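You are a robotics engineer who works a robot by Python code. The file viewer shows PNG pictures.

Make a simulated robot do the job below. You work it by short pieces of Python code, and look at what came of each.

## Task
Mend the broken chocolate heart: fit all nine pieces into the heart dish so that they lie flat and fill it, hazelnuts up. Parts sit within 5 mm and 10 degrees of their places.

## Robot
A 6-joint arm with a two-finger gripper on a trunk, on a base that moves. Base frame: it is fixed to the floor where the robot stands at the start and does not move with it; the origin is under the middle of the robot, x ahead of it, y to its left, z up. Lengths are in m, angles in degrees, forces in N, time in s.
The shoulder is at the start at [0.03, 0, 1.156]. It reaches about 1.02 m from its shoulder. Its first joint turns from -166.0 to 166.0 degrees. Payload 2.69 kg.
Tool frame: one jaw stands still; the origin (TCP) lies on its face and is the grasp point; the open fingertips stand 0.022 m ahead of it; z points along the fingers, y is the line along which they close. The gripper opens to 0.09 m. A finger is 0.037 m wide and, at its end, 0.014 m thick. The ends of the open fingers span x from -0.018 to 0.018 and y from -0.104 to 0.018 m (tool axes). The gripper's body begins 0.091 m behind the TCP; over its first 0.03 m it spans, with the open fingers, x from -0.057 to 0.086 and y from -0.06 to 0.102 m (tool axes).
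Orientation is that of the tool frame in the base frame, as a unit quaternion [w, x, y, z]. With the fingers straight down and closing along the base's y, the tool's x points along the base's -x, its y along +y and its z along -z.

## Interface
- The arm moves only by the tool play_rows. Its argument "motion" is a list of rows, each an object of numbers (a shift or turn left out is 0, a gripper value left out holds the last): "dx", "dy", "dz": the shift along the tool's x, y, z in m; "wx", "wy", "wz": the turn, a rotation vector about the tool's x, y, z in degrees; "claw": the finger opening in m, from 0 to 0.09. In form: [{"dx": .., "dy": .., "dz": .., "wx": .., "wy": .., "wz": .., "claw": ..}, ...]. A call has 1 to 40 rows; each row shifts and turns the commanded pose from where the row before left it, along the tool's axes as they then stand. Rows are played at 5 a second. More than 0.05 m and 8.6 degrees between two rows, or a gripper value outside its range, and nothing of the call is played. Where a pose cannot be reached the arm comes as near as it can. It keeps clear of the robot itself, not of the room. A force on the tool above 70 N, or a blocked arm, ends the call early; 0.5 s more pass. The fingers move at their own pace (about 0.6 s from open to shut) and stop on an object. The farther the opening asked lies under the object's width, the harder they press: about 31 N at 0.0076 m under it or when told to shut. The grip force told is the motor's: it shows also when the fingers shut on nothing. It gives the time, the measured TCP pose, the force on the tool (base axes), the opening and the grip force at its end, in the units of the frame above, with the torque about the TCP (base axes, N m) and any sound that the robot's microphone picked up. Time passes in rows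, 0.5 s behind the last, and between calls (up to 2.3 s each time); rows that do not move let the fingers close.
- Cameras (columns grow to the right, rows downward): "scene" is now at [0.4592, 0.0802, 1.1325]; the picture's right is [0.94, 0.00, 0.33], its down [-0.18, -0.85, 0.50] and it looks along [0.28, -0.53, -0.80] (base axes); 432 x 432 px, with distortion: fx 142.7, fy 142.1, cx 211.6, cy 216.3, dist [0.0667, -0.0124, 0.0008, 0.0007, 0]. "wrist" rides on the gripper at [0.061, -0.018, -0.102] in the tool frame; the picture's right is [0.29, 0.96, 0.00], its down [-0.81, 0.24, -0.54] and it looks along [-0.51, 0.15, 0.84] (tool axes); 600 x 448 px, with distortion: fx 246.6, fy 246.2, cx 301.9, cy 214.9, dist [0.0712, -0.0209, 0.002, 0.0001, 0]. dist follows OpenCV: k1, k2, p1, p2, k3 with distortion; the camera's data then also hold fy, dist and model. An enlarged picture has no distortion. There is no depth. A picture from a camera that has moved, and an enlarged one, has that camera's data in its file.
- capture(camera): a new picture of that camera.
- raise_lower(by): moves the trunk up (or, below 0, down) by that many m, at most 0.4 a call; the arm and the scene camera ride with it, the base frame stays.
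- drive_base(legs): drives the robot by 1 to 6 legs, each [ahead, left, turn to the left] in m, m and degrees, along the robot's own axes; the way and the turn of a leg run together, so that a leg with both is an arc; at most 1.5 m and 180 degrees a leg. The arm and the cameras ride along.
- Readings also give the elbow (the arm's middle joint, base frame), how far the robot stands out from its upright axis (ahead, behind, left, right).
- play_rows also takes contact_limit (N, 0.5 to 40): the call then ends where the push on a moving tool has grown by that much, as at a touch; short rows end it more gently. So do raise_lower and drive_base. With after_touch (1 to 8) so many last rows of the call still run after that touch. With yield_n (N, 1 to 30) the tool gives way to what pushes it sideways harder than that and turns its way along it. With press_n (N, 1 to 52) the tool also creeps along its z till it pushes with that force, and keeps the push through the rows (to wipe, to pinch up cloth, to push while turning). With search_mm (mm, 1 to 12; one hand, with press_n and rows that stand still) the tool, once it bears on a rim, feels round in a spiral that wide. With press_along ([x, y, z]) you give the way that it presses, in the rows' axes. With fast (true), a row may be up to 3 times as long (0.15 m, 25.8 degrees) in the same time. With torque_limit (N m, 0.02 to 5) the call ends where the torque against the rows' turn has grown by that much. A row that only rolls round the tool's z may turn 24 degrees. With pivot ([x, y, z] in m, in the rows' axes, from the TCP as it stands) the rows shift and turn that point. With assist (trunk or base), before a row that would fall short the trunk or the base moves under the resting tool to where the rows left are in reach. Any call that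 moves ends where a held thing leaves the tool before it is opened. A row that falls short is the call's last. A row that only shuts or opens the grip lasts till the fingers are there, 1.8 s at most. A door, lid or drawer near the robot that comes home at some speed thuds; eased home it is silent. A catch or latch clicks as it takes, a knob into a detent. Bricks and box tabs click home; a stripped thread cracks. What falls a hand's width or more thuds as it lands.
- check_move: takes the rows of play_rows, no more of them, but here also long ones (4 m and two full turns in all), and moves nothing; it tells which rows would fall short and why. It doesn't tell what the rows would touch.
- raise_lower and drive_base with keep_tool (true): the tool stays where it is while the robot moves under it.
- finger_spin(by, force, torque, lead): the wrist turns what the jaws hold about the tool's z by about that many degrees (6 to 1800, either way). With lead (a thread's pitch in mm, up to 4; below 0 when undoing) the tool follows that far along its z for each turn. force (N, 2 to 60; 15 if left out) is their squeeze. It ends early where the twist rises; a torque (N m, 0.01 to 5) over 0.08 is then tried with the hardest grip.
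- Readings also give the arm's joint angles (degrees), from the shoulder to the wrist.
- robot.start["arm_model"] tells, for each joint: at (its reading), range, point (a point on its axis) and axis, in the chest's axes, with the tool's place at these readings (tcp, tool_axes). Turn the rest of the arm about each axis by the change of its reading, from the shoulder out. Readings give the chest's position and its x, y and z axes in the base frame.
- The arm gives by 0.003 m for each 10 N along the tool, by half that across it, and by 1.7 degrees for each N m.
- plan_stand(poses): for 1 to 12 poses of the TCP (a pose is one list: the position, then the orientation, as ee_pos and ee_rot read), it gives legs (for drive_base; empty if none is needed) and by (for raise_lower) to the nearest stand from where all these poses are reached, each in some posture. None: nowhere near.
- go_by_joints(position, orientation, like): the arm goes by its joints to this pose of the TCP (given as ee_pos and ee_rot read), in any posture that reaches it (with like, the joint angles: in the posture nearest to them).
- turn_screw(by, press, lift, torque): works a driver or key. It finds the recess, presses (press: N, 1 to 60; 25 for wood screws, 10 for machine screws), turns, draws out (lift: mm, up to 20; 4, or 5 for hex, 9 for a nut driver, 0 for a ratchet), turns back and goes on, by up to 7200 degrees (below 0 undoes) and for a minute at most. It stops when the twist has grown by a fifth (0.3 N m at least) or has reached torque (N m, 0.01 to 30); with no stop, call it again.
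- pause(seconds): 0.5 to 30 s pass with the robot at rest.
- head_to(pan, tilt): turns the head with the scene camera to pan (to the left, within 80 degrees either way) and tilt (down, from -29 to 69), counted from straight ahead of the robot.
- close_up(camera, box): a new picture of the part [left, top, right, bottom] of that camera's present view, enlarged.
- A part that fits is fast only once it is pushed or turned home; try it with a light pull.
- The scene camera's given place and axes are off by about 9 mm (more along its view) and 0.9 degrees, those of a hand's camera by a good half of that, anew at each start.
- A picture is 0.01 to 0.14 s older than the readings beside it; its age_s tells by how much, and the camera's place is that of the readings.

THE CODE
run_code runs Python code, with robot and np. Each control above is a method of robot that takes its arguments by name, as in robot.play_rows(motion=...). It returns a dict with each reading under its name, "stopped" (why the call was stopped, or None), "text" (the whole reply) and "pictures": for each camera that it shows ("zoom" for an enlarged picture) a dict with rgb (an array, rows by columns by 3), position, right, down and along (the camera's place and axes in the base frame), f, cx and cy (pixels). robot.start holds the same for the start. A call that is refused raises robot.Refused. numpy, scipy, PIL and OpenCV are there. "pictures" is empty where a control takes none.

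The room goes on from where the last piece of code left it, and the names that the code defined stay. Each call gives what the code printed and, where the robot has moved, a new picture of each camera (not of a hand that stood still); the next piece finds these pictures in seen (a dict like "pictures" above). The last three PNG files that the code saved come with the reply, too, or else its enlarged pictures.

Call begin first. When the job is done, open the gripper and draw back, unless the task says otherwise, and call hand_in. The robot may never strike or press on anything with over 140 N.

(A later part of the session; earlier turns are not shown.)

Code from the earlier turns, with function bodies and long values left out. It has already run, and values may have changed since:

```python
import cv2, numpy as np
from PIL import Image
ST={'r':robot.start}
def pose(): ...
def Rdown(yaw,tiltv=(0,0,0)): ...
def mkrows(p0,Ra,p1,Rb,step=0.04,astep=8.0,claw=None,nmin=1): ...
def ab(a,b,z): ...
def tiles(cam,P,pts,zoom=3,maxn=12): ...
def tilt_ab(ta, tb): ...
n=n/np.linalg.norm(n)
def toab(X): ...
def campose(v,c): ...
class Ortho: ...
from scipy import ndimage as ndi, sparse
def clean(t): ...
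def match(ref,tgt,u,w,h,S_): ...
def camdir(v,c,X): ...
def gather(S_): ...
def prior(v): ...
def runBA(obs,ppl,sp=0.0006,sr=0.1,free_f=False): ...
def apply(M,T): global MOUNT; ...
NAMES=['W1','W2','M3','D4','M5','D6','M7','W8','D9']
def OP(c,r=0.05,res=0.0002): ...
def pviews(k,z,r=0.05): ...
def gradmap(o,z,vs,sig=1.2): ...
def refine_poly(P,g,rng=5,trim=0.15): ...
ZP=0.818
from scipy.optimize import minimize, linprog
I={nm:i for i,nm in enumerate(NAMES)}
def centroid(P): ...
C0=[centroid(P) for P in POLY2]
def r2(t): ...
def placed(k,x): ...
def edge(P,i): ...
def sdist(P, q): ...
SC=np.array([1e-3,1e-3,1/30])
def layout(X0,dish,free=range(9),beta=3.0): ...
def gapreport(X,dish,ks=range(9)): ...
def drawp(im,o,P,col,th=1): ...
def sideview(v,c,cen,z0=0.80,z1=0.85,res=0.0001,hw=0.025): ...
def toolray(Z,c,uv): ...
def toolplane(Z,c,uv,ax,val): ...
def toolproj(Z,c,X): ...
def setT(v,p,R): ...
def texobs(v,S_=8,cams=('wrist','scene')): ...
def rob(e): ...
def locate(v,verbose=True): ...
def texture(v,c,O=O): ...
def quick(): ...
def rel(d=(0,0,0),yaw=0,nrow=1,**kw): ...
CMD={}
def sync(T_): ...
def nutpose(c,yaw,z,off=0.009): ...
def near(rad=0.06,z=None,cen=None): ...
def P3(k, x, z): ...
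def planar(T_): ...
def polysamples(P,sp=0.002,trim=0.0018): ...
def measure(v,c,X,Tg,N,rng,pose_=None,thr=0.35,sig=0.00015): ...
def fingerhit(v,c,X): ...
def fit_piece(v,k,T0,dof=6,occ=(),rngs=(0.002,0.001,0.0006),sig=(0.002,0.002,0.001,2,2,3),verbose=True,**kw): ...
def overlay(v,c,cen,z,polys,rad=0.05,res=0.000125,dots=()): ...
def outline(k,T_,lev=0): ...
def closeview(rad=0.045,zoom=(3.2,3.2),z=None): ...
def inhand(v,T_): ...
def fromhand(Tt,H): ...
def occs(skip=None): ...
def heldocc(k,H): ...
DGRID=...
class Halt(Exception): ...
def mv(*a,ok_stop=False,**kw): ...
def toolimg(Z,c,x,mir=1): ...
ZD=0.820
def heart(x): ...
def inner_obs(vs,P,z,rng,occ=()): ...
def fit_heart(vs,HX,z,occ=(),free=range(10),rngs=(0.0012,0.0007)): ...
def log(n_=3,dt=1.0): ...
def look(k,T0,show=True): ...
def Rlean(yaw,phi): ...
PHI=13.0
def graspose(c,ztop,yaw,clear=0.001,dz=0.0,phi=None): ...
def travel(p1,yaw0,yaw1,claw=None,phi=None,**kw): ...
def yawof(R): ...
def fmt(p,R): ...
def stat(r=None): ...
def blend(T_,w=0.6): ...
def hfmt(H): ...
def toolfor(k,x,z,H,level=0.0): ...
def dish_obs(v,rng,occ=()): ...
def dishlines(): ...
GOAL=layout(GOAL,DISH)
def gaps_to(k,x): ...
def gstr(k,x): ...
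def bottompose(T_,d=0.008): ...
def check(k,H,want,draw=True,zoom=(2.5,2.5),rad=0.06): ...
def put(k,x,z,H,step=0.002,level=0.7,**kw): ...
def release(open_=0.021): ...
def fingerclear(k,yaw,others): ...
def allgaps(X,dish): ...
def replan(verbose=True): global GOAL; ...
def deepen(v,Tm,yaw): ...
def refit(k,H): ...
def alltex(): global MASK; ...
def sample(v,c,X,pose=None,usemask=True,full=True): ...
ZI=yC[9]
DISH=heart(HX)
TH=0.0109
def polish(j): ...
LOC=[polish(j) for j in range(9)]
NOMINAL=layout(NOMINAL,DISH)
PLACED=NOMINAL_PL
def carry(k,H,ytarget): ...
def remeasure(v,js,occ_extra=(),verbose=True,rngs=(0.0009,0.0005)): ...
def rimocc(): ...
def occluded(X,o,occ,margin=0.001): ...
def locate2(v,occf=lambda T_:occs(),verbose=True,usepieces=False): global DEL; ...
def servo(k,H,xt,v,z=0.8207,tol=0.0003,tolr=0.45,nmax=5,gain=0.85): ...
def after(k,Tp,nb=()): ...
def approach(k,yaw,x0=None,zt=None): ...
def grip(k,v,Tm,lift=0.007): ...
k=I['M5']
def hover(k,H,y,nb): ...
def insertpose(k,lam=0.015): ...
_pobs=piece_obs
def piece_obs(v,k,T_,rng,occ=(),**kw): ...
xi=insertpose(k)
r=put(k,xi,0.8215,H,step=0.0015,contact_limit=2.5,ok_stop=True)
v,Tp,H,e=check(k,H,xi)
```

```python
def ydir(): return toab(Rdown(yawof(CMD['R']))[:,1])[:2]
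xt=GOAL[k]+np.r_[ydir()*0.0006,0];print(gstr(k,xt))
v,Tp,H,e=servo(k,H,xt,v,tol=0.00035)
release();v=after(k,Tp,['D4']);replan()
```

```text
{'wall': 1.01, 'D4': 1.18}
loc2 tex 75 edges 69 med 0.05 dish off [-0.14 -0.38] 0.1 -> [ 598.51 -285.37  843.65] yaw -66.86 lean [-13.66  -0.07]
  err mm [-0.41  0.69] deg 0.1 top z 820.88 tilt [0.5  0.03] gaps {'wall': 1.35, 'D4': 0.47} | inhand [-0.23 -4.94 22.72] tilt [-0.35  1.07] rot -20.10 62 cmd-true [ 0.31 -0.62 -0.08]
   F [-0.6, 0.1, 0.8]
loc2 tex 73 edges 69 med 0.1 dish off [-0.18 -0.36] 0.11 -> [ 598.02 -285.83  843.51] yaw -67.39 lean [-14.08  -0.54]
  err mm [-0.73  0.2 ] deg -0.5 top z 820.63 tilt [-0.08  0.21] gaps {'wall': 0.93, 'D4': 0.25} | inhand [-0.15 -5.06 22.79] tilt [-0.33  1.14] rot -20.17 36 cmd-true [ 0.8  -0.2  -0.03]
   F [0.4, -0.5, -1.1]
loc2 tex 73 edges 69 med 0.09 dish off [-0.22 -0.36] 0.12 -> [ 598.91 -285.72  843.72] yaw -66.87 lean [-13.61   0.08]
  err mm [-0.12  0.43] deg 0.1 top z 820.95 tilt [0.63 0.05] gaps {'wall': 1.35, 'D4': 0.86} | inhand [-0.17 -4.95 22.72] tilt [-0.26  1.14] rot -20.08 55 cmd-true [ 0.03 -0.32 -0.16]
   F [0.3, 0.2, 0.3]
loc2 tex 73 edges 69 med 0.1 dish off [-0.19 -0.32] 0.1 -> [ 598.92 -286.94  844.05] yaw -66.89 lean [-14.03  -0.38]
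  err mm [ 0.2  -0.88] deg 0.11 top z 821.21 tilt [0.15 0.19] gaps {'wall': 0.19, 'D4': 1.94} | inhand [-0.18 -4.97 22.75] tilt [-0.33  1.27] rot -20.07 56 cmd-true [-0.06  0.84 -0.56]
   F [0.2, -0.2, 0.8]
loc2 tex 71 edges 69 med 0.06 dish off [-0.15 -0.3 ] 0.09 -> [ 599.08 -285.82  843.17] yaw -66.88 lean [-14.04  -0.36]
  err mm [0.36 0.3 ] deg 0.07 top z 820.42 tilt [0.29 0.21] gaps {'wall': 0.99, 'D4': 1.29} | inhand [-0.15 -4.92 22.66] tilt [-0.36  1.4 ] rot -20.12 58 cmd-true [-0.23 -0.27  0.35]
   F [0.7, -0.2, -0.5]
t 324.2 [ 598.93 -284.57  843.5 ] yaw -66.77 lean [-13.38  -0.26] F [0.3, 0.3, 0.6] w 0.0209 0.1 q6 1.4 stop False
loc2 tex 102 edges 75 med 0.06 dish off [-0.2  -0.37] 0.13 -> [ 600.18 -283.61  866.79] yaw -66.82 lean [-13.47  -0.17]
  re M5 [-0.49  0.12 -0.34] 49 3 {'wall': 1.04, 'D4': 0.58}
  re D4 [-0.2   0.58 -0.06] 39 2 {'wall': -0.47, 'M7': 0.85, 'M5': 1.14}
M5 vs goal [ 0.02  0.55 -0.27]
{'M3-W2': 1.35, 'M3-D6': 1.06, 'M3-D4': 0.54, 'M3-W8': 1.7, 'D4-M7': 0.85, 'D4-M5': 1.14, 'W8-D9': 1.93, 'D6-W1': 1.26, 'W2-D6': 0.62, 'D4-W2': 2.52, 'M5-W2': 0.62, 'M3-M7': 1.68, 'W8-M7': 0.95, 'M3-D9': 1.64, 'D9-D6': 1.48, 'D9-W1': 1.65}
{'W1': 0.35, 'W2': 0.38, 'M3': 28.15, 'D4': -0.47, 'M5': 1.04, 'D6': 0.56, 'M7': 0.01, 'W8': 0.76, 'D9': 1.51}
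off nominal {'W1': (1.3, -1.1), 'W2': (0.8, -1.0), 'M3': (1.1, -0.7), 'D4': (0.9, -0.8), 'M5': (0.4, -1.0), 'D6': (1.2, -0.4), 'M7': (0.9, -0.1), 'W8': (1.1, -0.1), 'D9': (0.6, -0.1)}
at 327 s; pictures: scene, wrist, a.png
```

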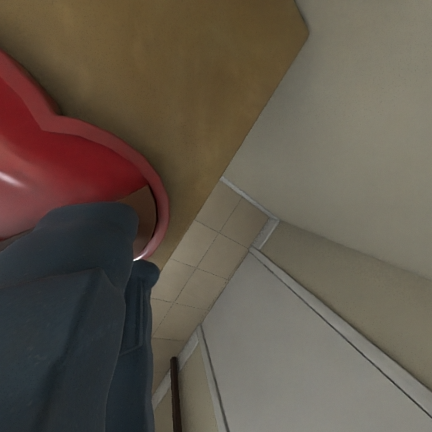

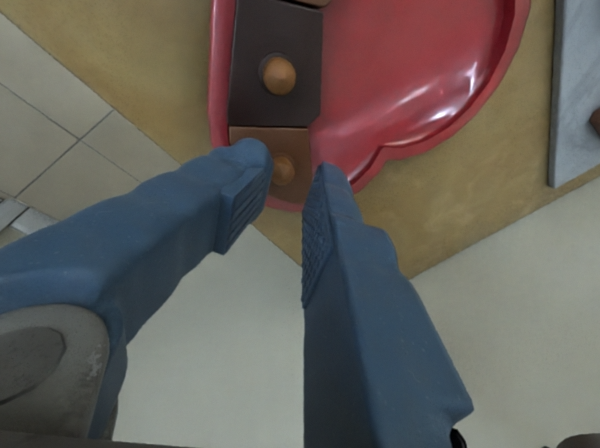

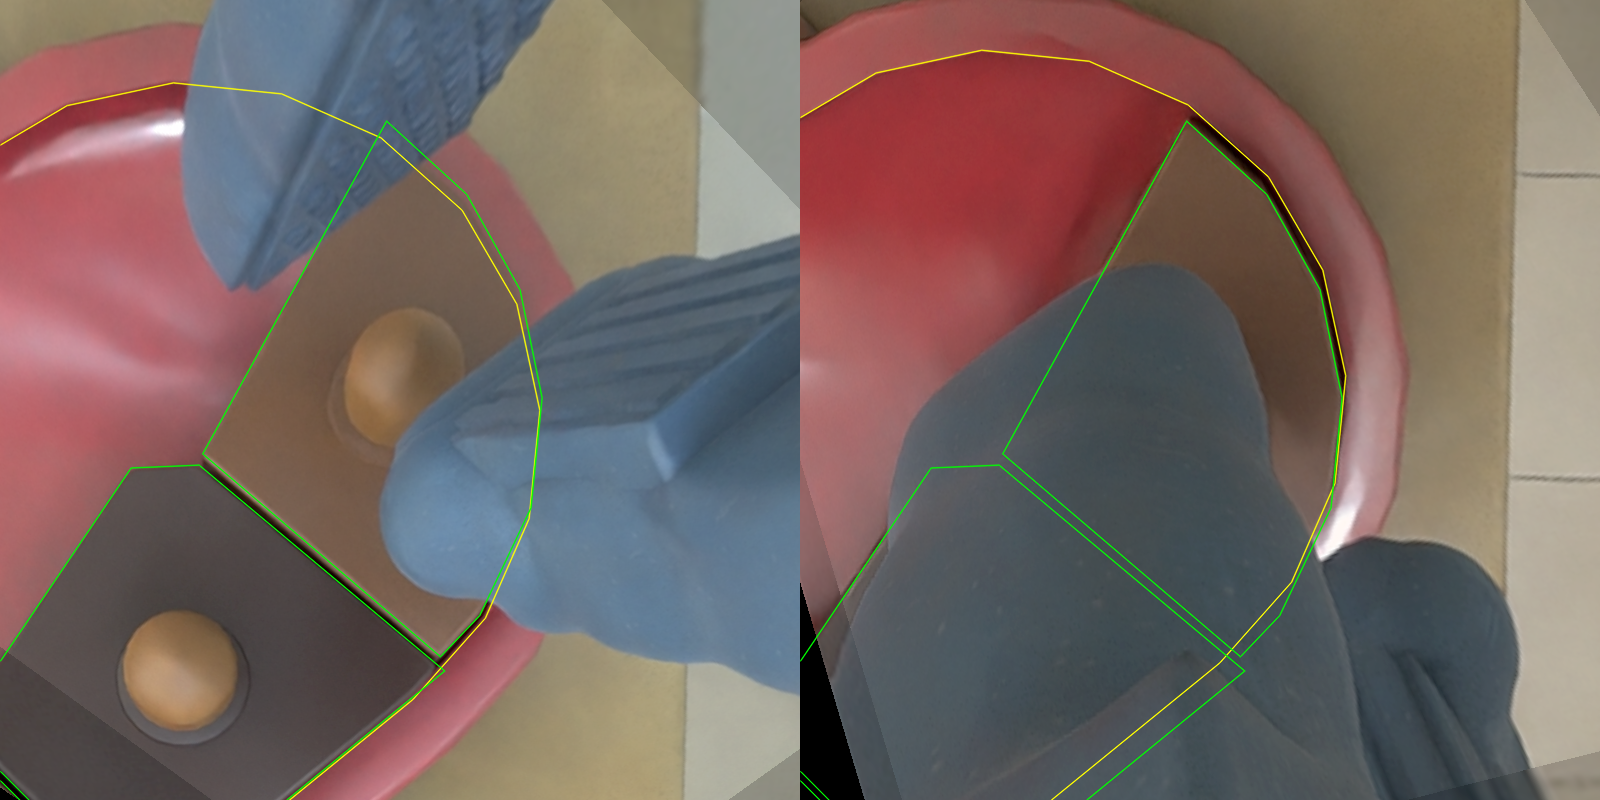

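```python
CMD['yaw']=yawof(CMD['R']);mv(CMD['p']+[0,0,0.025],step=0.01)
travel(ab(0.60,-0.15,0.895),CMD['yaw'],-10)
def reach(pT,y):
    rows=[];p,R=CMD['p'],CMD['R'];y0=CMD['yaw'];N=max(1,int(np.ceil(abs(y-y0)/12)))
    for i in range(1,N+1):
        q,Q=CMD['p']+(pT-CMD['p'])*i/N,Rlean(y0+(y-y0)*i/N,PHI);rows+=mkrows(p,R,q,Q,0.2,20);p,R=q,Q
    return robot.check_move(motion=rows)['text'][:110]
for nm,ys in [('W2',[125,140]),('M3',[-160,-170,-180]),('D6',[-125]),('W8',[115]),('D9',[120,135,150,160])]:
    for y in ys: print(nm,y,reach(graspose(GOAL[I[nm]],ZD,y)[0],y))
k=I['W2'];YAW=-8
v,Tm=approach(k,YAW);print(ST['r']['stands out']);H=grip(k,v,Tm)
```

```text
W2 125 every row is in reach
W2 140 every row is in reach
M3 -160 every row is in reach
M3 -170 every row is in reach
M3 -180 every row is in reach
D6 -125 every row is in reach
W8 115 every row is in reach
D9 120 every row is in reach
D9 135 every row is in reach
D9 150 every row is in reach
D9 160 every row is in reach
loc n Counter({'wrist': 66, 'scene': 17}) med 0.13 d [-0.1  -0.61  0.01] [0.03 0.   0.02] -> [739.51  66.9  860.43] yaw -7.80 lean [-12.91  -0.  ]
seen vs map [-0.07  0.03  0.04] 131
t 337.5 [738.18  66.61 841.6 ] yaw -7.97 lean [-12.9   -0.02] F [0.1, -0.2, 1.1] w 0.021 0.2 q6 -15.8 stop False
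inhand [ 0.1  -6.61 22.95] tilt [ 0.02 -0.07] rot -6.84 F [-0.6, -0.6, 1.4]
[0.812, 0.27, 0.27, 0.27]
t 339.7 [738.66  66.74 841.4 ] yaw -7.83 lean [-13.11   0.21] F [-1.1, 0.9, 2.4] w 0.0133 18.1 q6 -15.8 stop False
t 341.1 [738.27  67.05 847.2 ] yaw -7.83 lean [-13.    0.2] F [0.0, 1.0, 0.1] w 0.0133 18.7 q6 -15.5 stop False
W2 n {('w', 1): 13, ('w', 7): 10, ('w', 4): 4, ('w', 5): 16, ('w', 6): 18, ('s', 2): 5, ('s', 0): 10, ('s', 1): 13, ('s', 7): 10} med 0.09 
   ab [739.53  61.85] th 0.15 z 825.7 tilt [-0.1   2.86] +- [0.1  0.16 0.18 0.84 0.5  0.34]
inhand [-0.5  -5.15 21.84] tilt [-0.02  2.82] rot -6.72
at 342 s; pictures: scene, wrist, a.png
```

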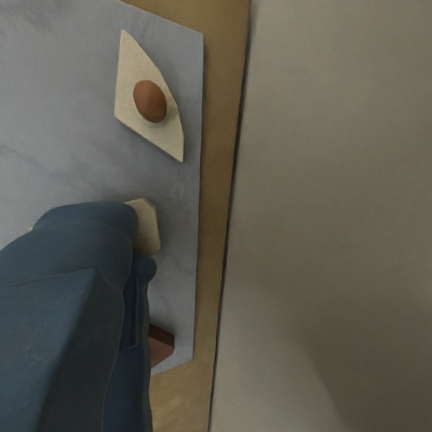

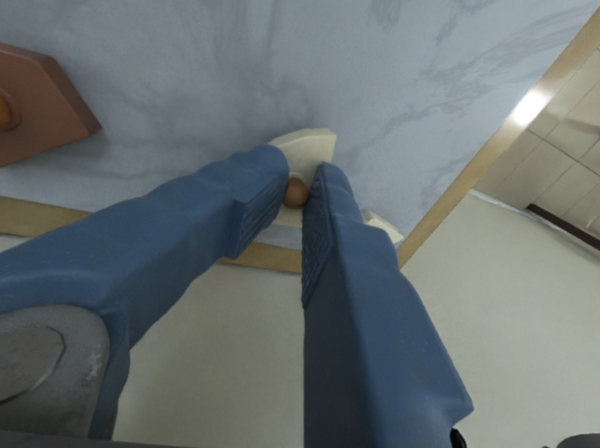

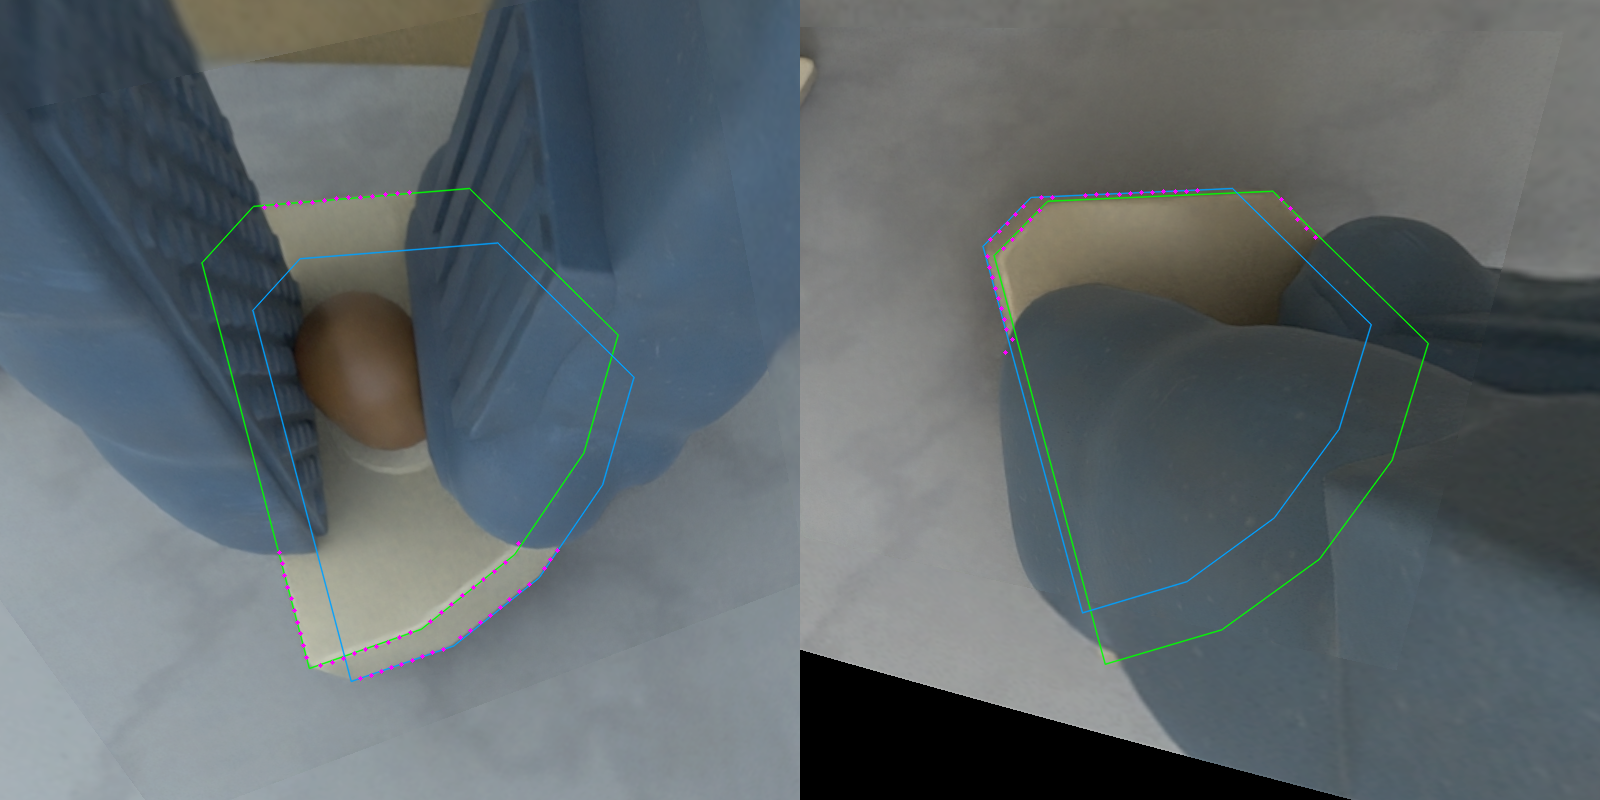

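```python
p=CMD['p'].copy();p[2]=0.884;mv(p,step=0.008);mv(p-n*0.07,step=0.015)
xi,v,Tp,H,e=hover(k,H,129,['D4','M5'])
```

```text
t 349.2 [ 613.17 -260.38  882.  ] yaw 128.72 lean [-12.89  -0.05] F [0.7, -0.4, -0.3] w 0.0133 18.3 q6 -152.4 stop False
loc2 tex 40 edges 122 med 0.11 dish off [-0.35 -0.37] 0.15 -> [ 613.93 -259.37  882.1 ] yaw 128.49 lean [-13.08  -0.15]
  re D4 [-0.54  0.14 -0.71] 41 2 {'wall': -1.04, 'M7': 0.12, 'M5': 1.82}
  re M5 [ 0.39 -0.16  0.  ] 68 4 {'wall': 0.95, 'D4': 2.22}
ins [-1.68  1.92  0.26] {'wall': 1.39, 'D4': 1.45, 'M5': 1.39} goal {'wall': 0.41, 'D4': 3.08, 'M5': 0.71} finger clear (np.float64(6.662280981080865), 'M5')
loc2 tex 25 edges 122 med 0.11 dish off [-0.1  -0.38] 0.14 -> [ 615.03 -257.07  857.01] yaw 128.94 lean [-14.93  -0.17]
  err mm [-0.34  0.56] deg 0.03 top z 834.77 tilt [-0.19 -1.04] gaps {'wall': 1.41, 'D4': 1.13, 'M5': 1.72} | inhand [-0.68 -5.04 22.09] tilt [0.29 2.88] rot -6.76 101 cmd-true [ 0.03 -0.45 -0.  ]
at 352 s; pictures: scene, wrist, a.png
```

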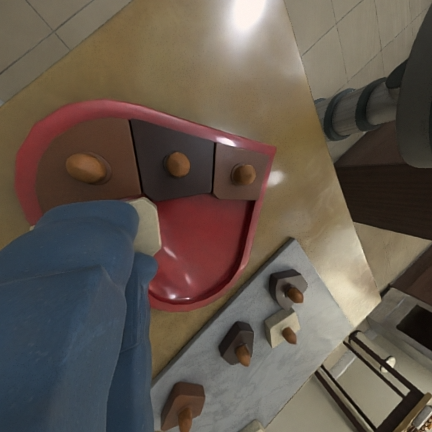

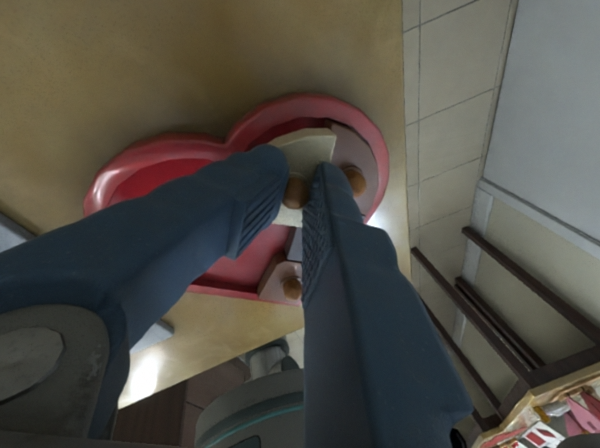

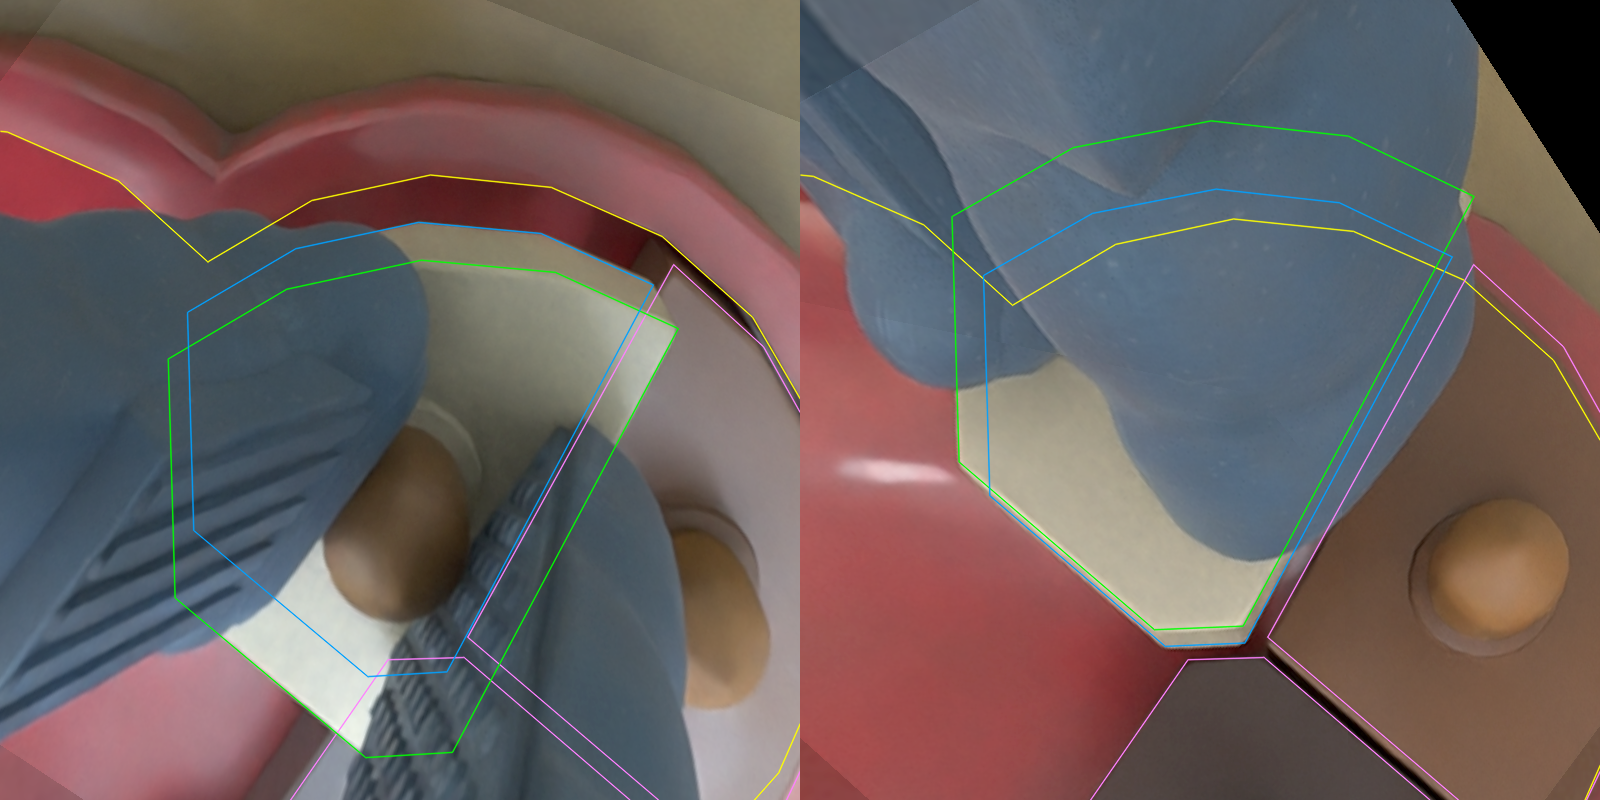

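```python
blend(v['T'],0.7)
r=put(k,xi,0.8213,H,step=0.0015,contact_limit=2.5,ok_stop=True);stat(r)
v,Tp,H,e=check(k,H,xi)
```

```text
t 354.3 [ 614.51 -256.41  844.3 ] yaw 129.03 lean [-15.01   0.28] F [0.1, -1.2, -0.7] w 0.0133 18.1 q6 -148.9 stop False
loc2 tex 21 edges 114 med 0.08 dish off [-0.26 -0.26] 0.11 -> [ 615.32 -256.67  843.85] yaw 128.95 lean [-14.96   0.28]
  err mm [0.16 0.88] deg -0.59 top z 821.47 tilt [-0.74 -0.88] gaps {'wall': 0.67, 'D4': 1.67, 'M5': 2.47} | inhand [-0.71 -5.08 22.21] tilt [0.2  3.11] rot -7.39 91 cmd-true [-0.09 -0.81 -0.3 ]
at 355 s; pictures: scene, wrist, a.png
```

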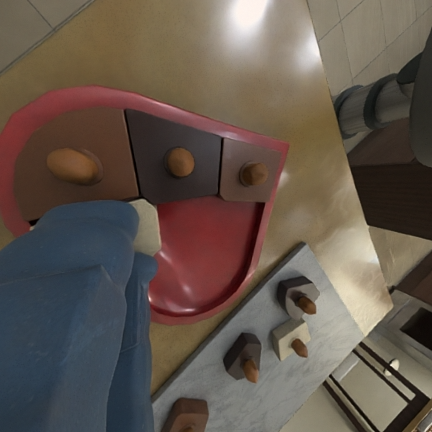

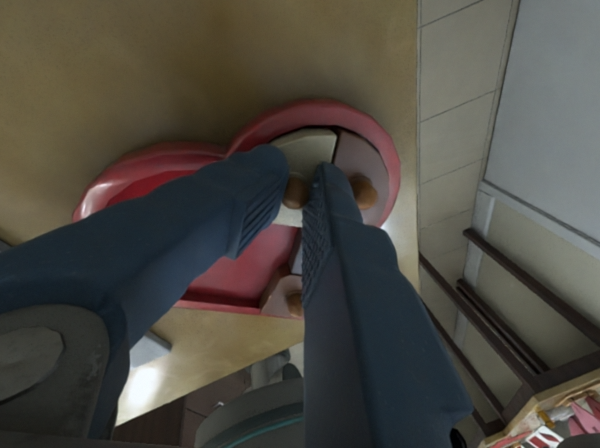

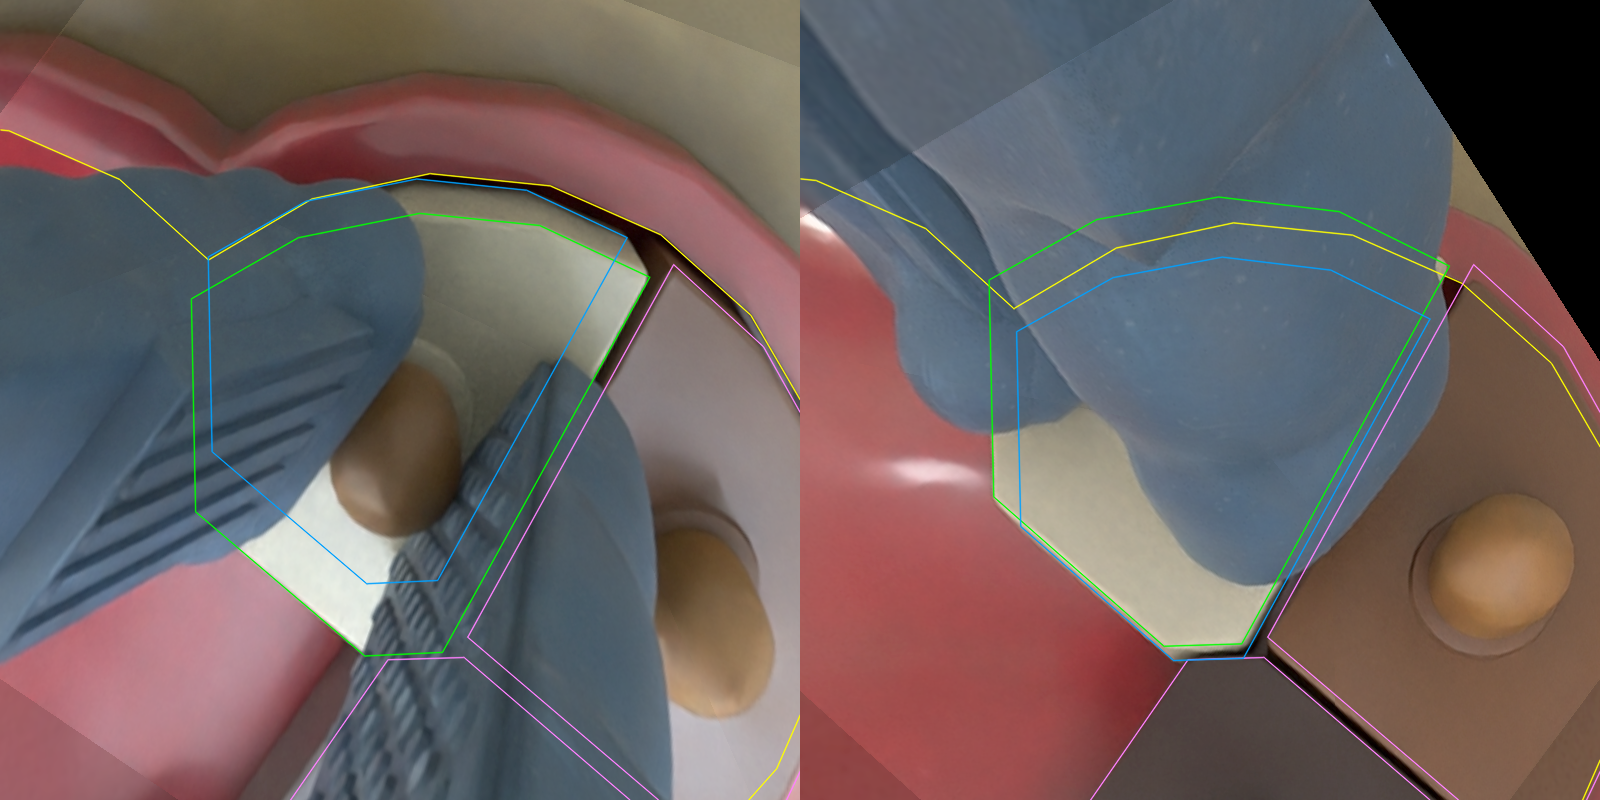

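```python
xt=GOAL[k]+np.r_[ydir()*0.0009,0];print(gstr(k,xt))
v,Tp,H,e=servo(k,H,xt,v,tol=0.0005,gain=0.7,nmax=4)
release();v=after(k,Tp,[])
def survey(poses=((0.60,-0.25,0.905,75),(0.625,-0.215,0.905,-15))):
    mv(CMD['p']+[0,0,0.02],step=0.01);CMD['yaw']+=(yawof(CMD['R'])-CMD['yaw']+180)%360-180;us=[]
    for a_,b_,z_,y in poses:
        travel(ab(a_,b_,z_),CMD['yaw'],y,claw=0.06,phi=0)
        u=quick()
        for c in MOUNT: u[c+'_t']=tiles(c,u[c],DGRID,3.0,maxn=6)
        locate2(u);blend(u['T'],0.5);us.append(u)
    return us
def fitall(us,js=None,rngs=(0.001,0.0006),dof=3):
    for _ in range(2):
        for j in (js or list(PLACED)):
            x0=planar(PLACED[j])[0]
            T_,ob=fit_piece(us,j,PLACED[j],dof=dof,occ=occs(j)+rimocc(),rngs=rngs,sig=(0.001,0.001,1,1,1,1.5),verbose=False);PLACED[j]=T_
            if _: print(NAMES[j],'vs nominal',np.round(((planar(T_)[0]-NOMINAL[j]+[0,0,np.pi])%[1e9,1e9,2*np.pi]-[0,0,np.pi])*[0,0,57.3]+np.r_[(planar(T_)[0]-NOMINAL[j])[:2]*1e3,0],2),len(ob),sorted({int(b[6]) for b in ob}),gstr(j,planar(T_)[0]))
def showall(us,cs,fn='a.png'):
    Image.fromarray(np.hstack([overlay(u,c,(0.572,-0.226),ZD,dishlines()+[(outline(j,T_),(0,255,0)) for j,T_ in PLACED.items()],rad=0.095,res=0.0002) for u,c in zip(us,cs)])).save(fn)
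```

```text
{'wall': 0.61, 'D4': 2.52, 'M5': -0.18}
loc2 tex 19 edges 110 med 0.15 dish off [-0.25 -0.27] 0.12 -> [ 616.48 -259.86  843.51] yaw 128.99 lean [-15.03   0.21]
  err mm [-0.11  0.34] deg 0.17 top z 821.05 tilt [-0.66 -0.77] gaps {'wall': 0.82, 'D4': 2.42, 'M5': -0.0} | inhand [-0.92 -4.96 22.29] tilt [0.14 3.03] rot -7.18 85 cmd-true [-0.05 -0.29 -0.42]
   F [0.6, 0.0, -0.5]
t 358.1 [ 616.73 -259.34  841.5 ] yaw 129.06 lean [-15.02   0.54] F [-0.3, -0.4, -0.1] w 0.0202 0.0 q6 -149.0 stop False
loc2 tex 25 edges 117 med 0.1 dish off [-0.32 -0.25] 0.13 -> [ 614.69 -261.97  866.95] yaw 129.01 lean [-15.08   0.42]
  re W2 [-0.18  0.01 -0.77] 102 7 {'wall': 1.0, 'D4': 2.5, 'M5': 0.25}
W2 vs goal [-0.58 -0.05 -0.6 ]
at 361 s; pictures: scene, wrist, a.png
```

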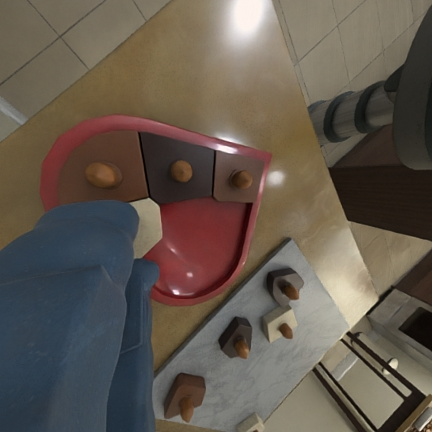

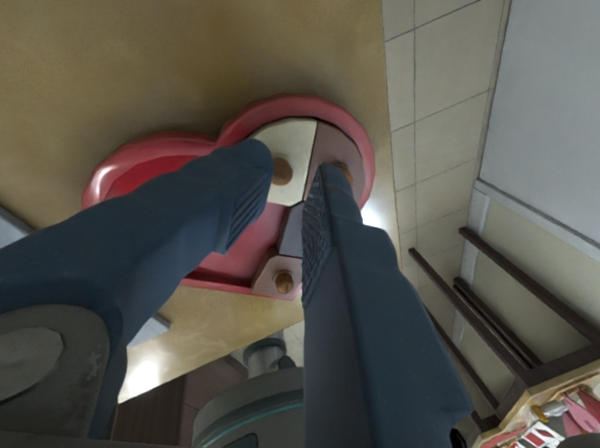

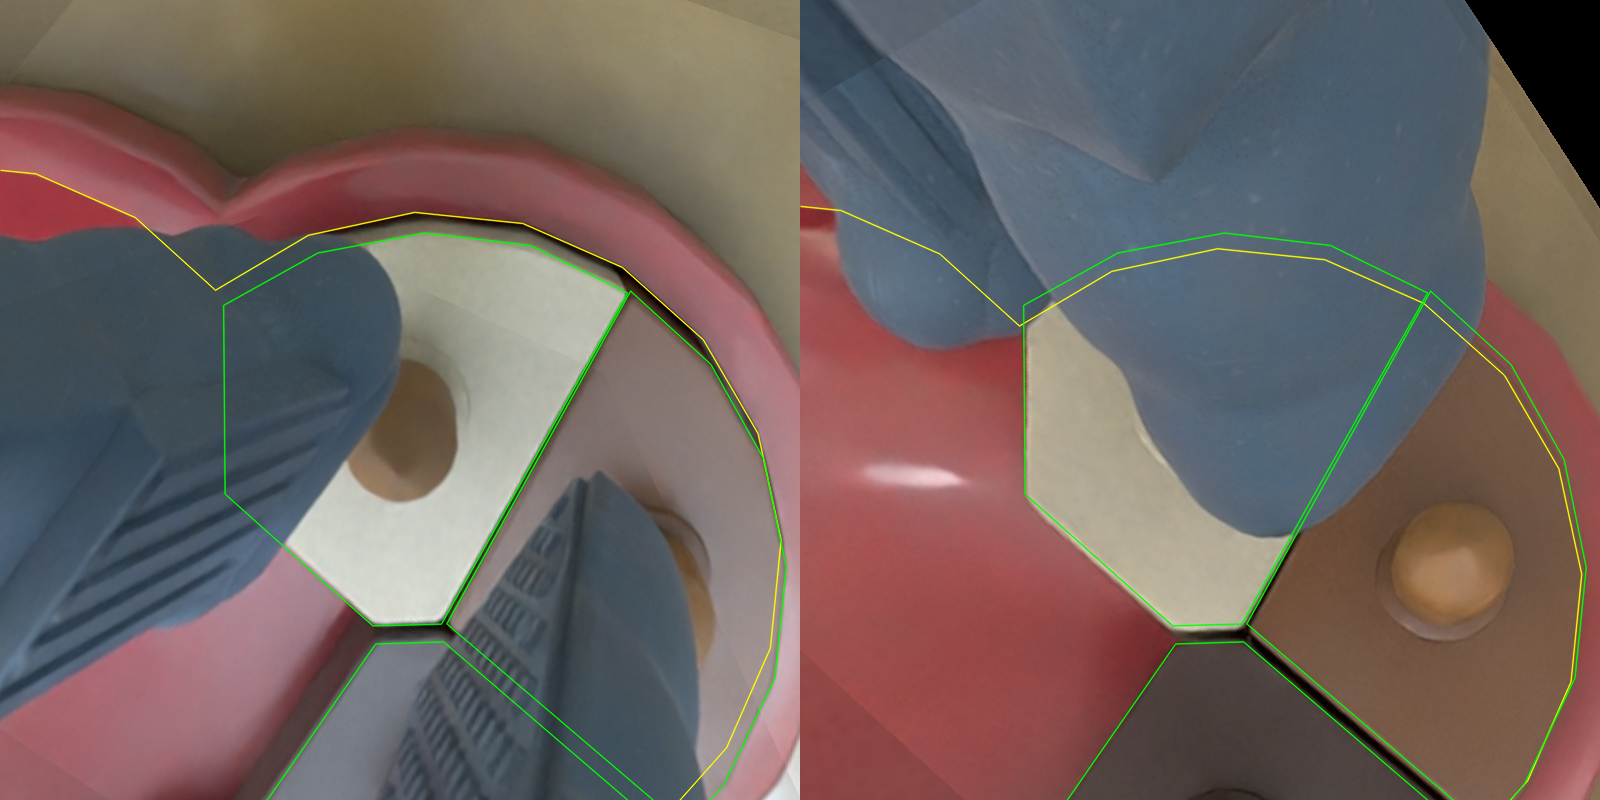

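```python
us=survey(((0.56,-0.22,0.92,75),(0.63,-0.245,0.92,-15)));fitall(us);showall(us,['wrist','wrist'])
for j in PLACED:
    T_,ob=fit_piece(us,j,PLACED[j],occ=occs(j)+rimocc(),rngs=(0.0006,),sig=(0.001,0.001,0.001,1,1,1.5),verbose=False);print(NAMES[j],np.round(planar(T_)[1]*1e3,2),np.round(planar(T_)[2],2))
replan()
```

```text
loc2 tex 106 edges 134 med 0.13 dish off [-0.26 -0.29] 0.03 -> [ 559.77 -219.17  920.52] yaw 74.93 lean [0.15 0.07]
loc2 tex 162 edges 107 med 0.06 dish off [-0.34 -0.31] 0.04 -> [ 630.21 -244.46  920.81] yaw -15.15 lean [0.03 0.19]
M7 vs nominal [-0.34 -0.89 -0.14] 78 [0, 1, 2] {'wall': 0.08, 'D4': -0.27}
D4 vs nominal [-0.04 -0.67 -1.29] 131 [0, 3] {'wall': -0.37, 'M7': 0.95, 'M5': 0.64, 'W2': 0.75}
M5 vs nominal [-0.11  0.6  -0.4 ] 7 [3, 4] {'wall': 1.35, 'D4': 0.28, 'W2': 0.07}
W2 vs nominal [-0.43 -0.69 -1.71] 226 [0, 1, 2, 3, 4, 5, 6] {'wall': 1.29, 'D4': 0.74, 'M5': 0.07}
M7 819.78 [ 0.09 -0.22]
D4 819.42 [0.47 0.11]
M5 819.9 [ 0.09 -0.05]
W2 819.22 [0.8  0.21]
{'M3-W2': 1.05, 'M3-D6': 1.11, 'M3-D4': 0.62, 'M3-W8': 1.46, 'D4-M7': 0.95, 'D4-M5': 0.28, 'W8-D9': 1.92, 'D6-W1': 1.24, 'W2-D6': 0.66, 'D4-W2': 0.74, 'M5-W2': 0.07, 'M3-M7': 1.06, 'W8-M7': 1.11, 'M3-D9': 1.52, 'D9-D6': 1.47, 'D9-W1': 1.64}
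{'W1': 0.35, 'W2': 1.29, 'M3': 28.44, 'D4': -0.37, 'M5': 1.35, 'D6': 0.49, 'M7': 0.08, 'W8': 0.7, 'D9': 1.43}
off nominal {'W1': (1.1, -0.9), 'W2': (0.8, -1.7), 'M3': (0.9, -1.5), 'D4': (0.7, -1.3), 'M5': (0.6, -0.4), 'D6': (1.0, -0.4), 'M7': (1.0, -0.1), 'W8': (1.1, -0.5), 'D9': (0.5, -0.2)}
at 368 s; pictures: scene, wrist, a.png
```

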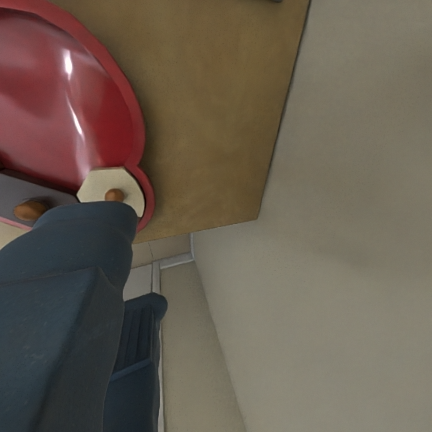

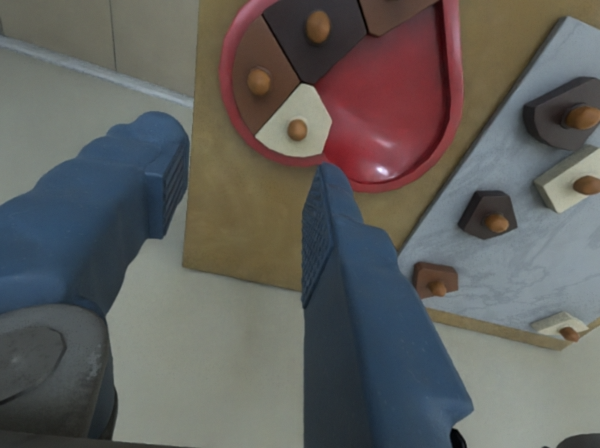

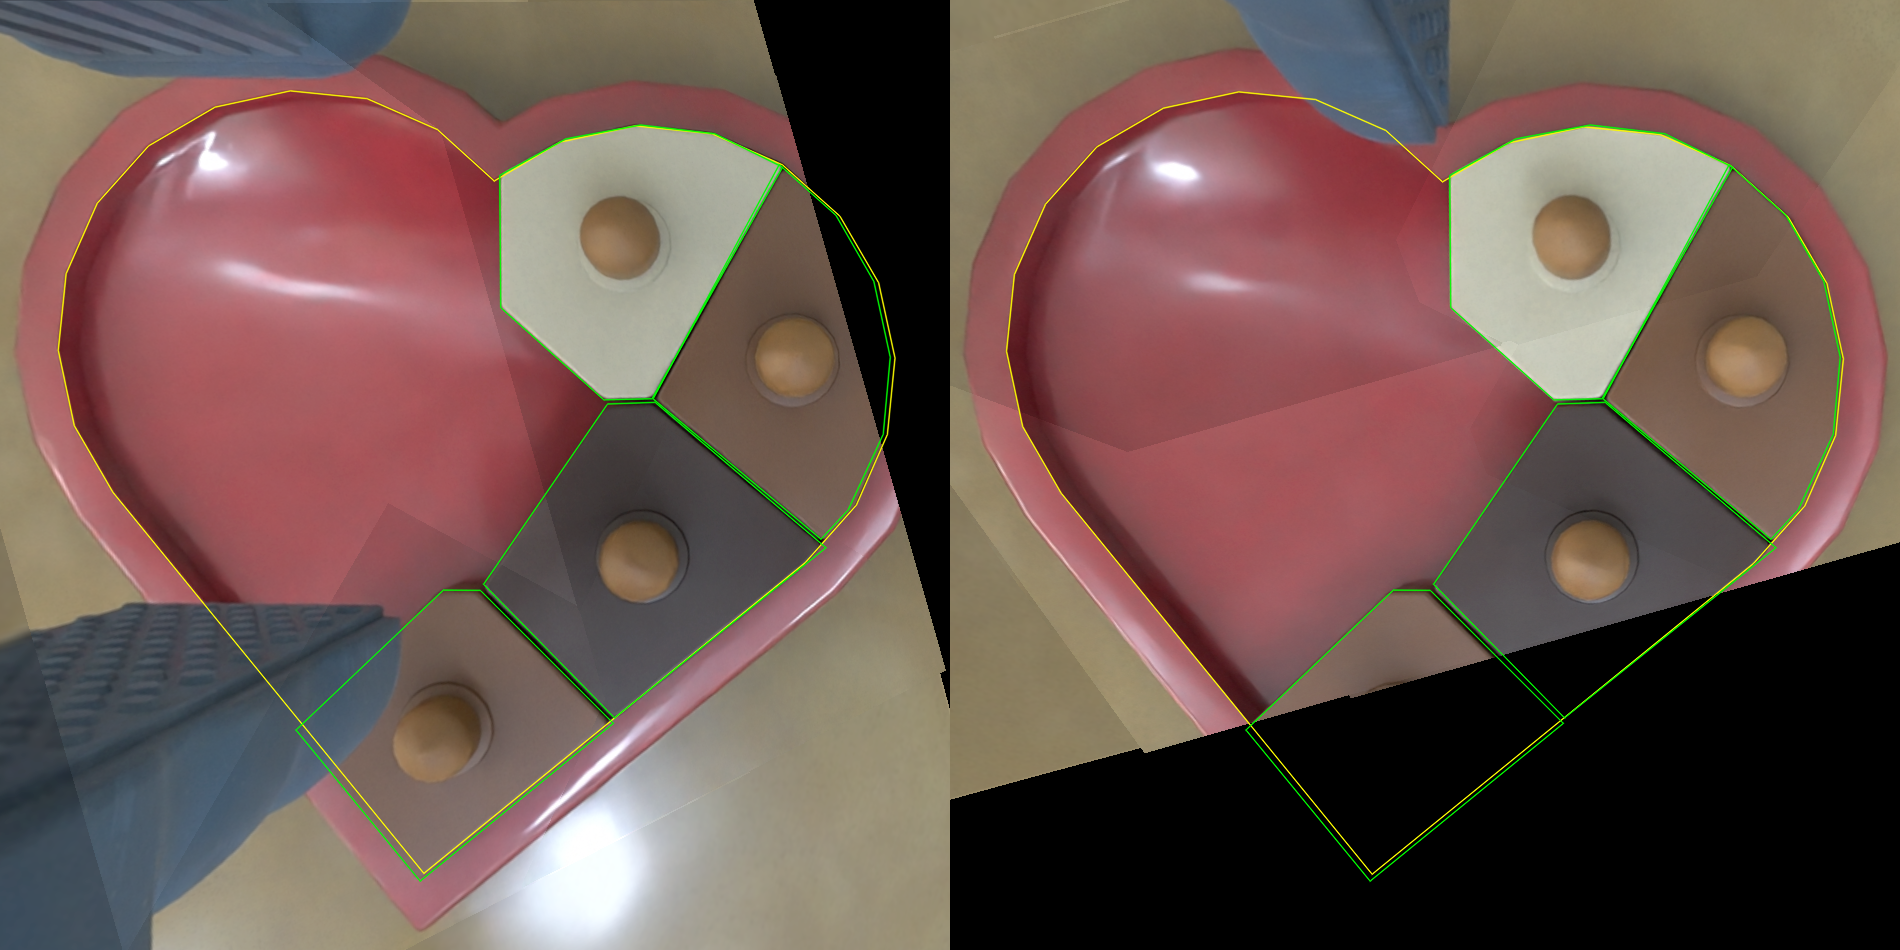

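```python
ZD=0.8196
PLACED={j:P3(j,planar(T_)[0],ZD) for j,T_ in PLACED.items()}
def measure_pol(v,c,X,Tg,N,rng):
    s=np.arange(-rng-0.0006,rng+0.0006,0.00005);t=np.linspace(-0.001,0.001,9)
    G=X[:,None,None]+s[None,None,:,None]*N[:,None,None]+t[None,:,None,None]*Tg[:,None,None]
    im,ok=sample(v,c,G.reshape(-1,len(s),3),usemask=False)
    im=im.reshape(len(X),9,len(s),3).astype(np.float32).mean(1);ok=ok.reshape(len(X),-1).all(1)
    blue=(im[...,2]>(1.42 if c=='wrist' else 1.25)*im[...,0]+3).any(1)
    L=im.mean(-1);g=-ndi.gaussian_filter1d(L,3,axis=1,order=1,mode='nearest')/0.05/(L[:,:len(s)//2].mean(1,keepdims=True)+10)
    j=(g*(np.abs(s)<=rng)).argmax(1);ii=np.arange(len(X))
    return s[j],ok&~blue&(g[ii,j]>0.25)&(np.abs(s[j])<rng-0.00005)
_pobs2=piece_obs
def piece_obs(v,k,T_,rng,occ=(),**kw):
    if T_[0][2]>0.8235 or toab(T_[0])[1]>-0.12: return _pobs(v,k,T_,rng,occ,**kw)
    others=[placed(j,planar(Tj)[0]) for j,Tj in PLACED.items() if j!=k]
    def crowded(X,o):
        at=lambda z:toab(X+(o-X)*((z-X[:,2])/(o[...,2]-X[:,2]))[:,None])[:,:2]
        w=np.abs(sdist(DISH,at(ZI)))<0.002;nb=np.zeros(len(X),bool)
        for P in others: nb|=sdist(P,at(ZD))<0.003
        return w,nb
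    ob=_pobs(v,k,T_,rng,occ,**kw)
    if ob:
        w,nb=crowded(T_[0]+np.array([b[2] for b in ob])@T_[1].T,np.array([b[0] for b in ob]))
        ob=[b for b,x in zip(ob,w|nb) if not x]
    pts,tg,nr,ei=polysamples(LOC[k],0.0015,0.0015);X=T_[0]+pts@T_[1].T
    for c in MOUNT:
        if c not in v: continue
        o=campose(v,c)[0];ol=(o-T_[0])@T_[1];app=((ol-pts)*nr).sum(1)/ol[2];w,nb=crowded(X,o)
        sel=((nb&(app<0.08))|(w&(app<0.08)&((NAMES[k][0]=='W')|(app>-0.15))))&(np.linalg.norm((ol-pts)[:,:2],axis=1)/ol[2]<0.9)
        if not sel.any(): continue
        s,good=measure_pol(v,c,X[sel],tg[sel]@T_[1].T,nr[sel]@T_[1].T,rng)
        good&=~fingerhit(v,c,X[sel])&~occluded(X[sel],o,[x for x in occ if x[0]=='nut' or (x[0]=='body' and x[2][0][2]>0.823)]+[('nut',None,T_)],0.0005)
        for i in np.where(good)[0]:
            d=X[sel][i]+(s[i]+0.0001)*(T_[1]@nr[sel][i])-o;ob.append((o,d/np.linalg.norm(d),pts[sel][i],nr[sel][i],0.6,c,ei[sel][i]))
    return ob
fitall(us,rngs=(0.0015,0.0008));showall(us,['wrist','wrist'],'b.png');replan()
k=I['W1'];YAW=-8;XOFF=0.006
def gp1(x,clear):
    pg,Rg=graspose(x,ZP,YAW,clear);return pg+Rg[:,0]*XOFF,Rg
pg,Rg=gp1(C0[k],0.0012)
travel(pg+[0,0,0.045]-n*0.05,CMD['yaw'],YAW,claw=0.022,step=0.025)
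r=mv(pg+[0,0,0.025],step=0.003,contact_limit=3);stat(r)
v=closeview(0.045,z=ZP);locate(v);blend(v['T'],0.6)
Tm,ob=fit_piece(v,k,P3(k,np.r_[C0[k],0],ZP),dof=3,rngs=(0.0012,0.0007))
Image.fromarray(np.hstack([overlay(v,c,C0[k],ZP,[(outline(k,Tm),(0,255,0)),(outline(k,Tm,-TH),(0,160,255))],dots=ob) for c in MOUNT])).save('a.png')
```

```text
M7 vs nominal [-1.13  0.06  0.01] 142 [0, 1, 2, 3, 4] {'wall': -0.13, 'D4': 1.64}
D4 vs nominal [-0.5  -0.29 -0.97] 270 [0, 1, 2, 3, 4] {'wall': -0.25, 'M7': 1.64, 'M5': 0.98, 'W2': 1.31}
M5 vs nominal [-0.42  0.06 -0.94] 145 [0, 3, 4, 5, 6, 7] {'wall': 0.89, 'D4': 0.97, 'W2': 0.26}
W2 vs nominal [-0.28 -0.58 -1.72] 257 [0, 1, 2, 3, 4, 5, 6, 7] {'wall': 1.2, 'D4': 1.31, 'M5': 0.26}
{'M3-W2': 1.1, 'M3-D6': 1.09, 'M3-D4': 0.62, 'M3-W8': 1.3, 'D4-M7': 1.64, 'D4-M5': 0.97, 'W8-D9': 1.97, 'D6-W1': 1.26, 'W2-D6': 0.49, 'D4-W2': 1.31, 'M5-W2': 0.26, 'M3-M7': 1.79, 'W8-M7': 1.06, 'M3-D9': 1.4, 'D9-D6': 1.47, 'D9-W1': 1.61}
{'W1': 0.34, 'W2': 1.2, 'M3': 28.43, 'D4': -0.25, 'M5': 0.89, 'D6': 0.59, 'M7': -0.13, 'W8': 0.62, 'D9': 1.4}
off nominal {'W1': (1.4, -1.2), 'W2': (0.7, -1.7), 'M3': (0.8, -1.0), 'D4': (0.6, -1.0), 'M5': (0.4, -0.9), 'D6': (1.2, -0.8), 'M7': (1.1, 0.0), 'W8': (1.0, -0.2), 'D9': (0.4, -0.1)}
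t 376.5 [762.18 141.22 862.5 ] yaw -8.43 lean [-12.55   0.  ] F [0.2, 0.7, -0.3] w 0.0217 0.0 q6 -7.5 stop False
loc n Counter({'wrist': 26, 'scene': 3}) med 0.1 d [-0.05 -0.57 -0.24] [-0.02  0.01 -0.  ] -> [762.17 139.92 862.77] yaw -8.37 lean [-12.6   0. ]
W1 n {('w', 0): 2, ('w', 1): 1, ('w', 4): 9, ('w', 5): 36, ('s', 4): 10, ('s', 5): 6, ('s', 0): 18, ('s', 1): 18, ('s', 2): 9, ('s', 3): 8} med 0.05 
   ab [767.18 136.37] th -0.21 z 818.0 tilt [ 0. -0.] +- [0.05 0.08 0.   0.   0.   0.19]
at 377 s; pictures: scene, wrist, b.png, a.png
```

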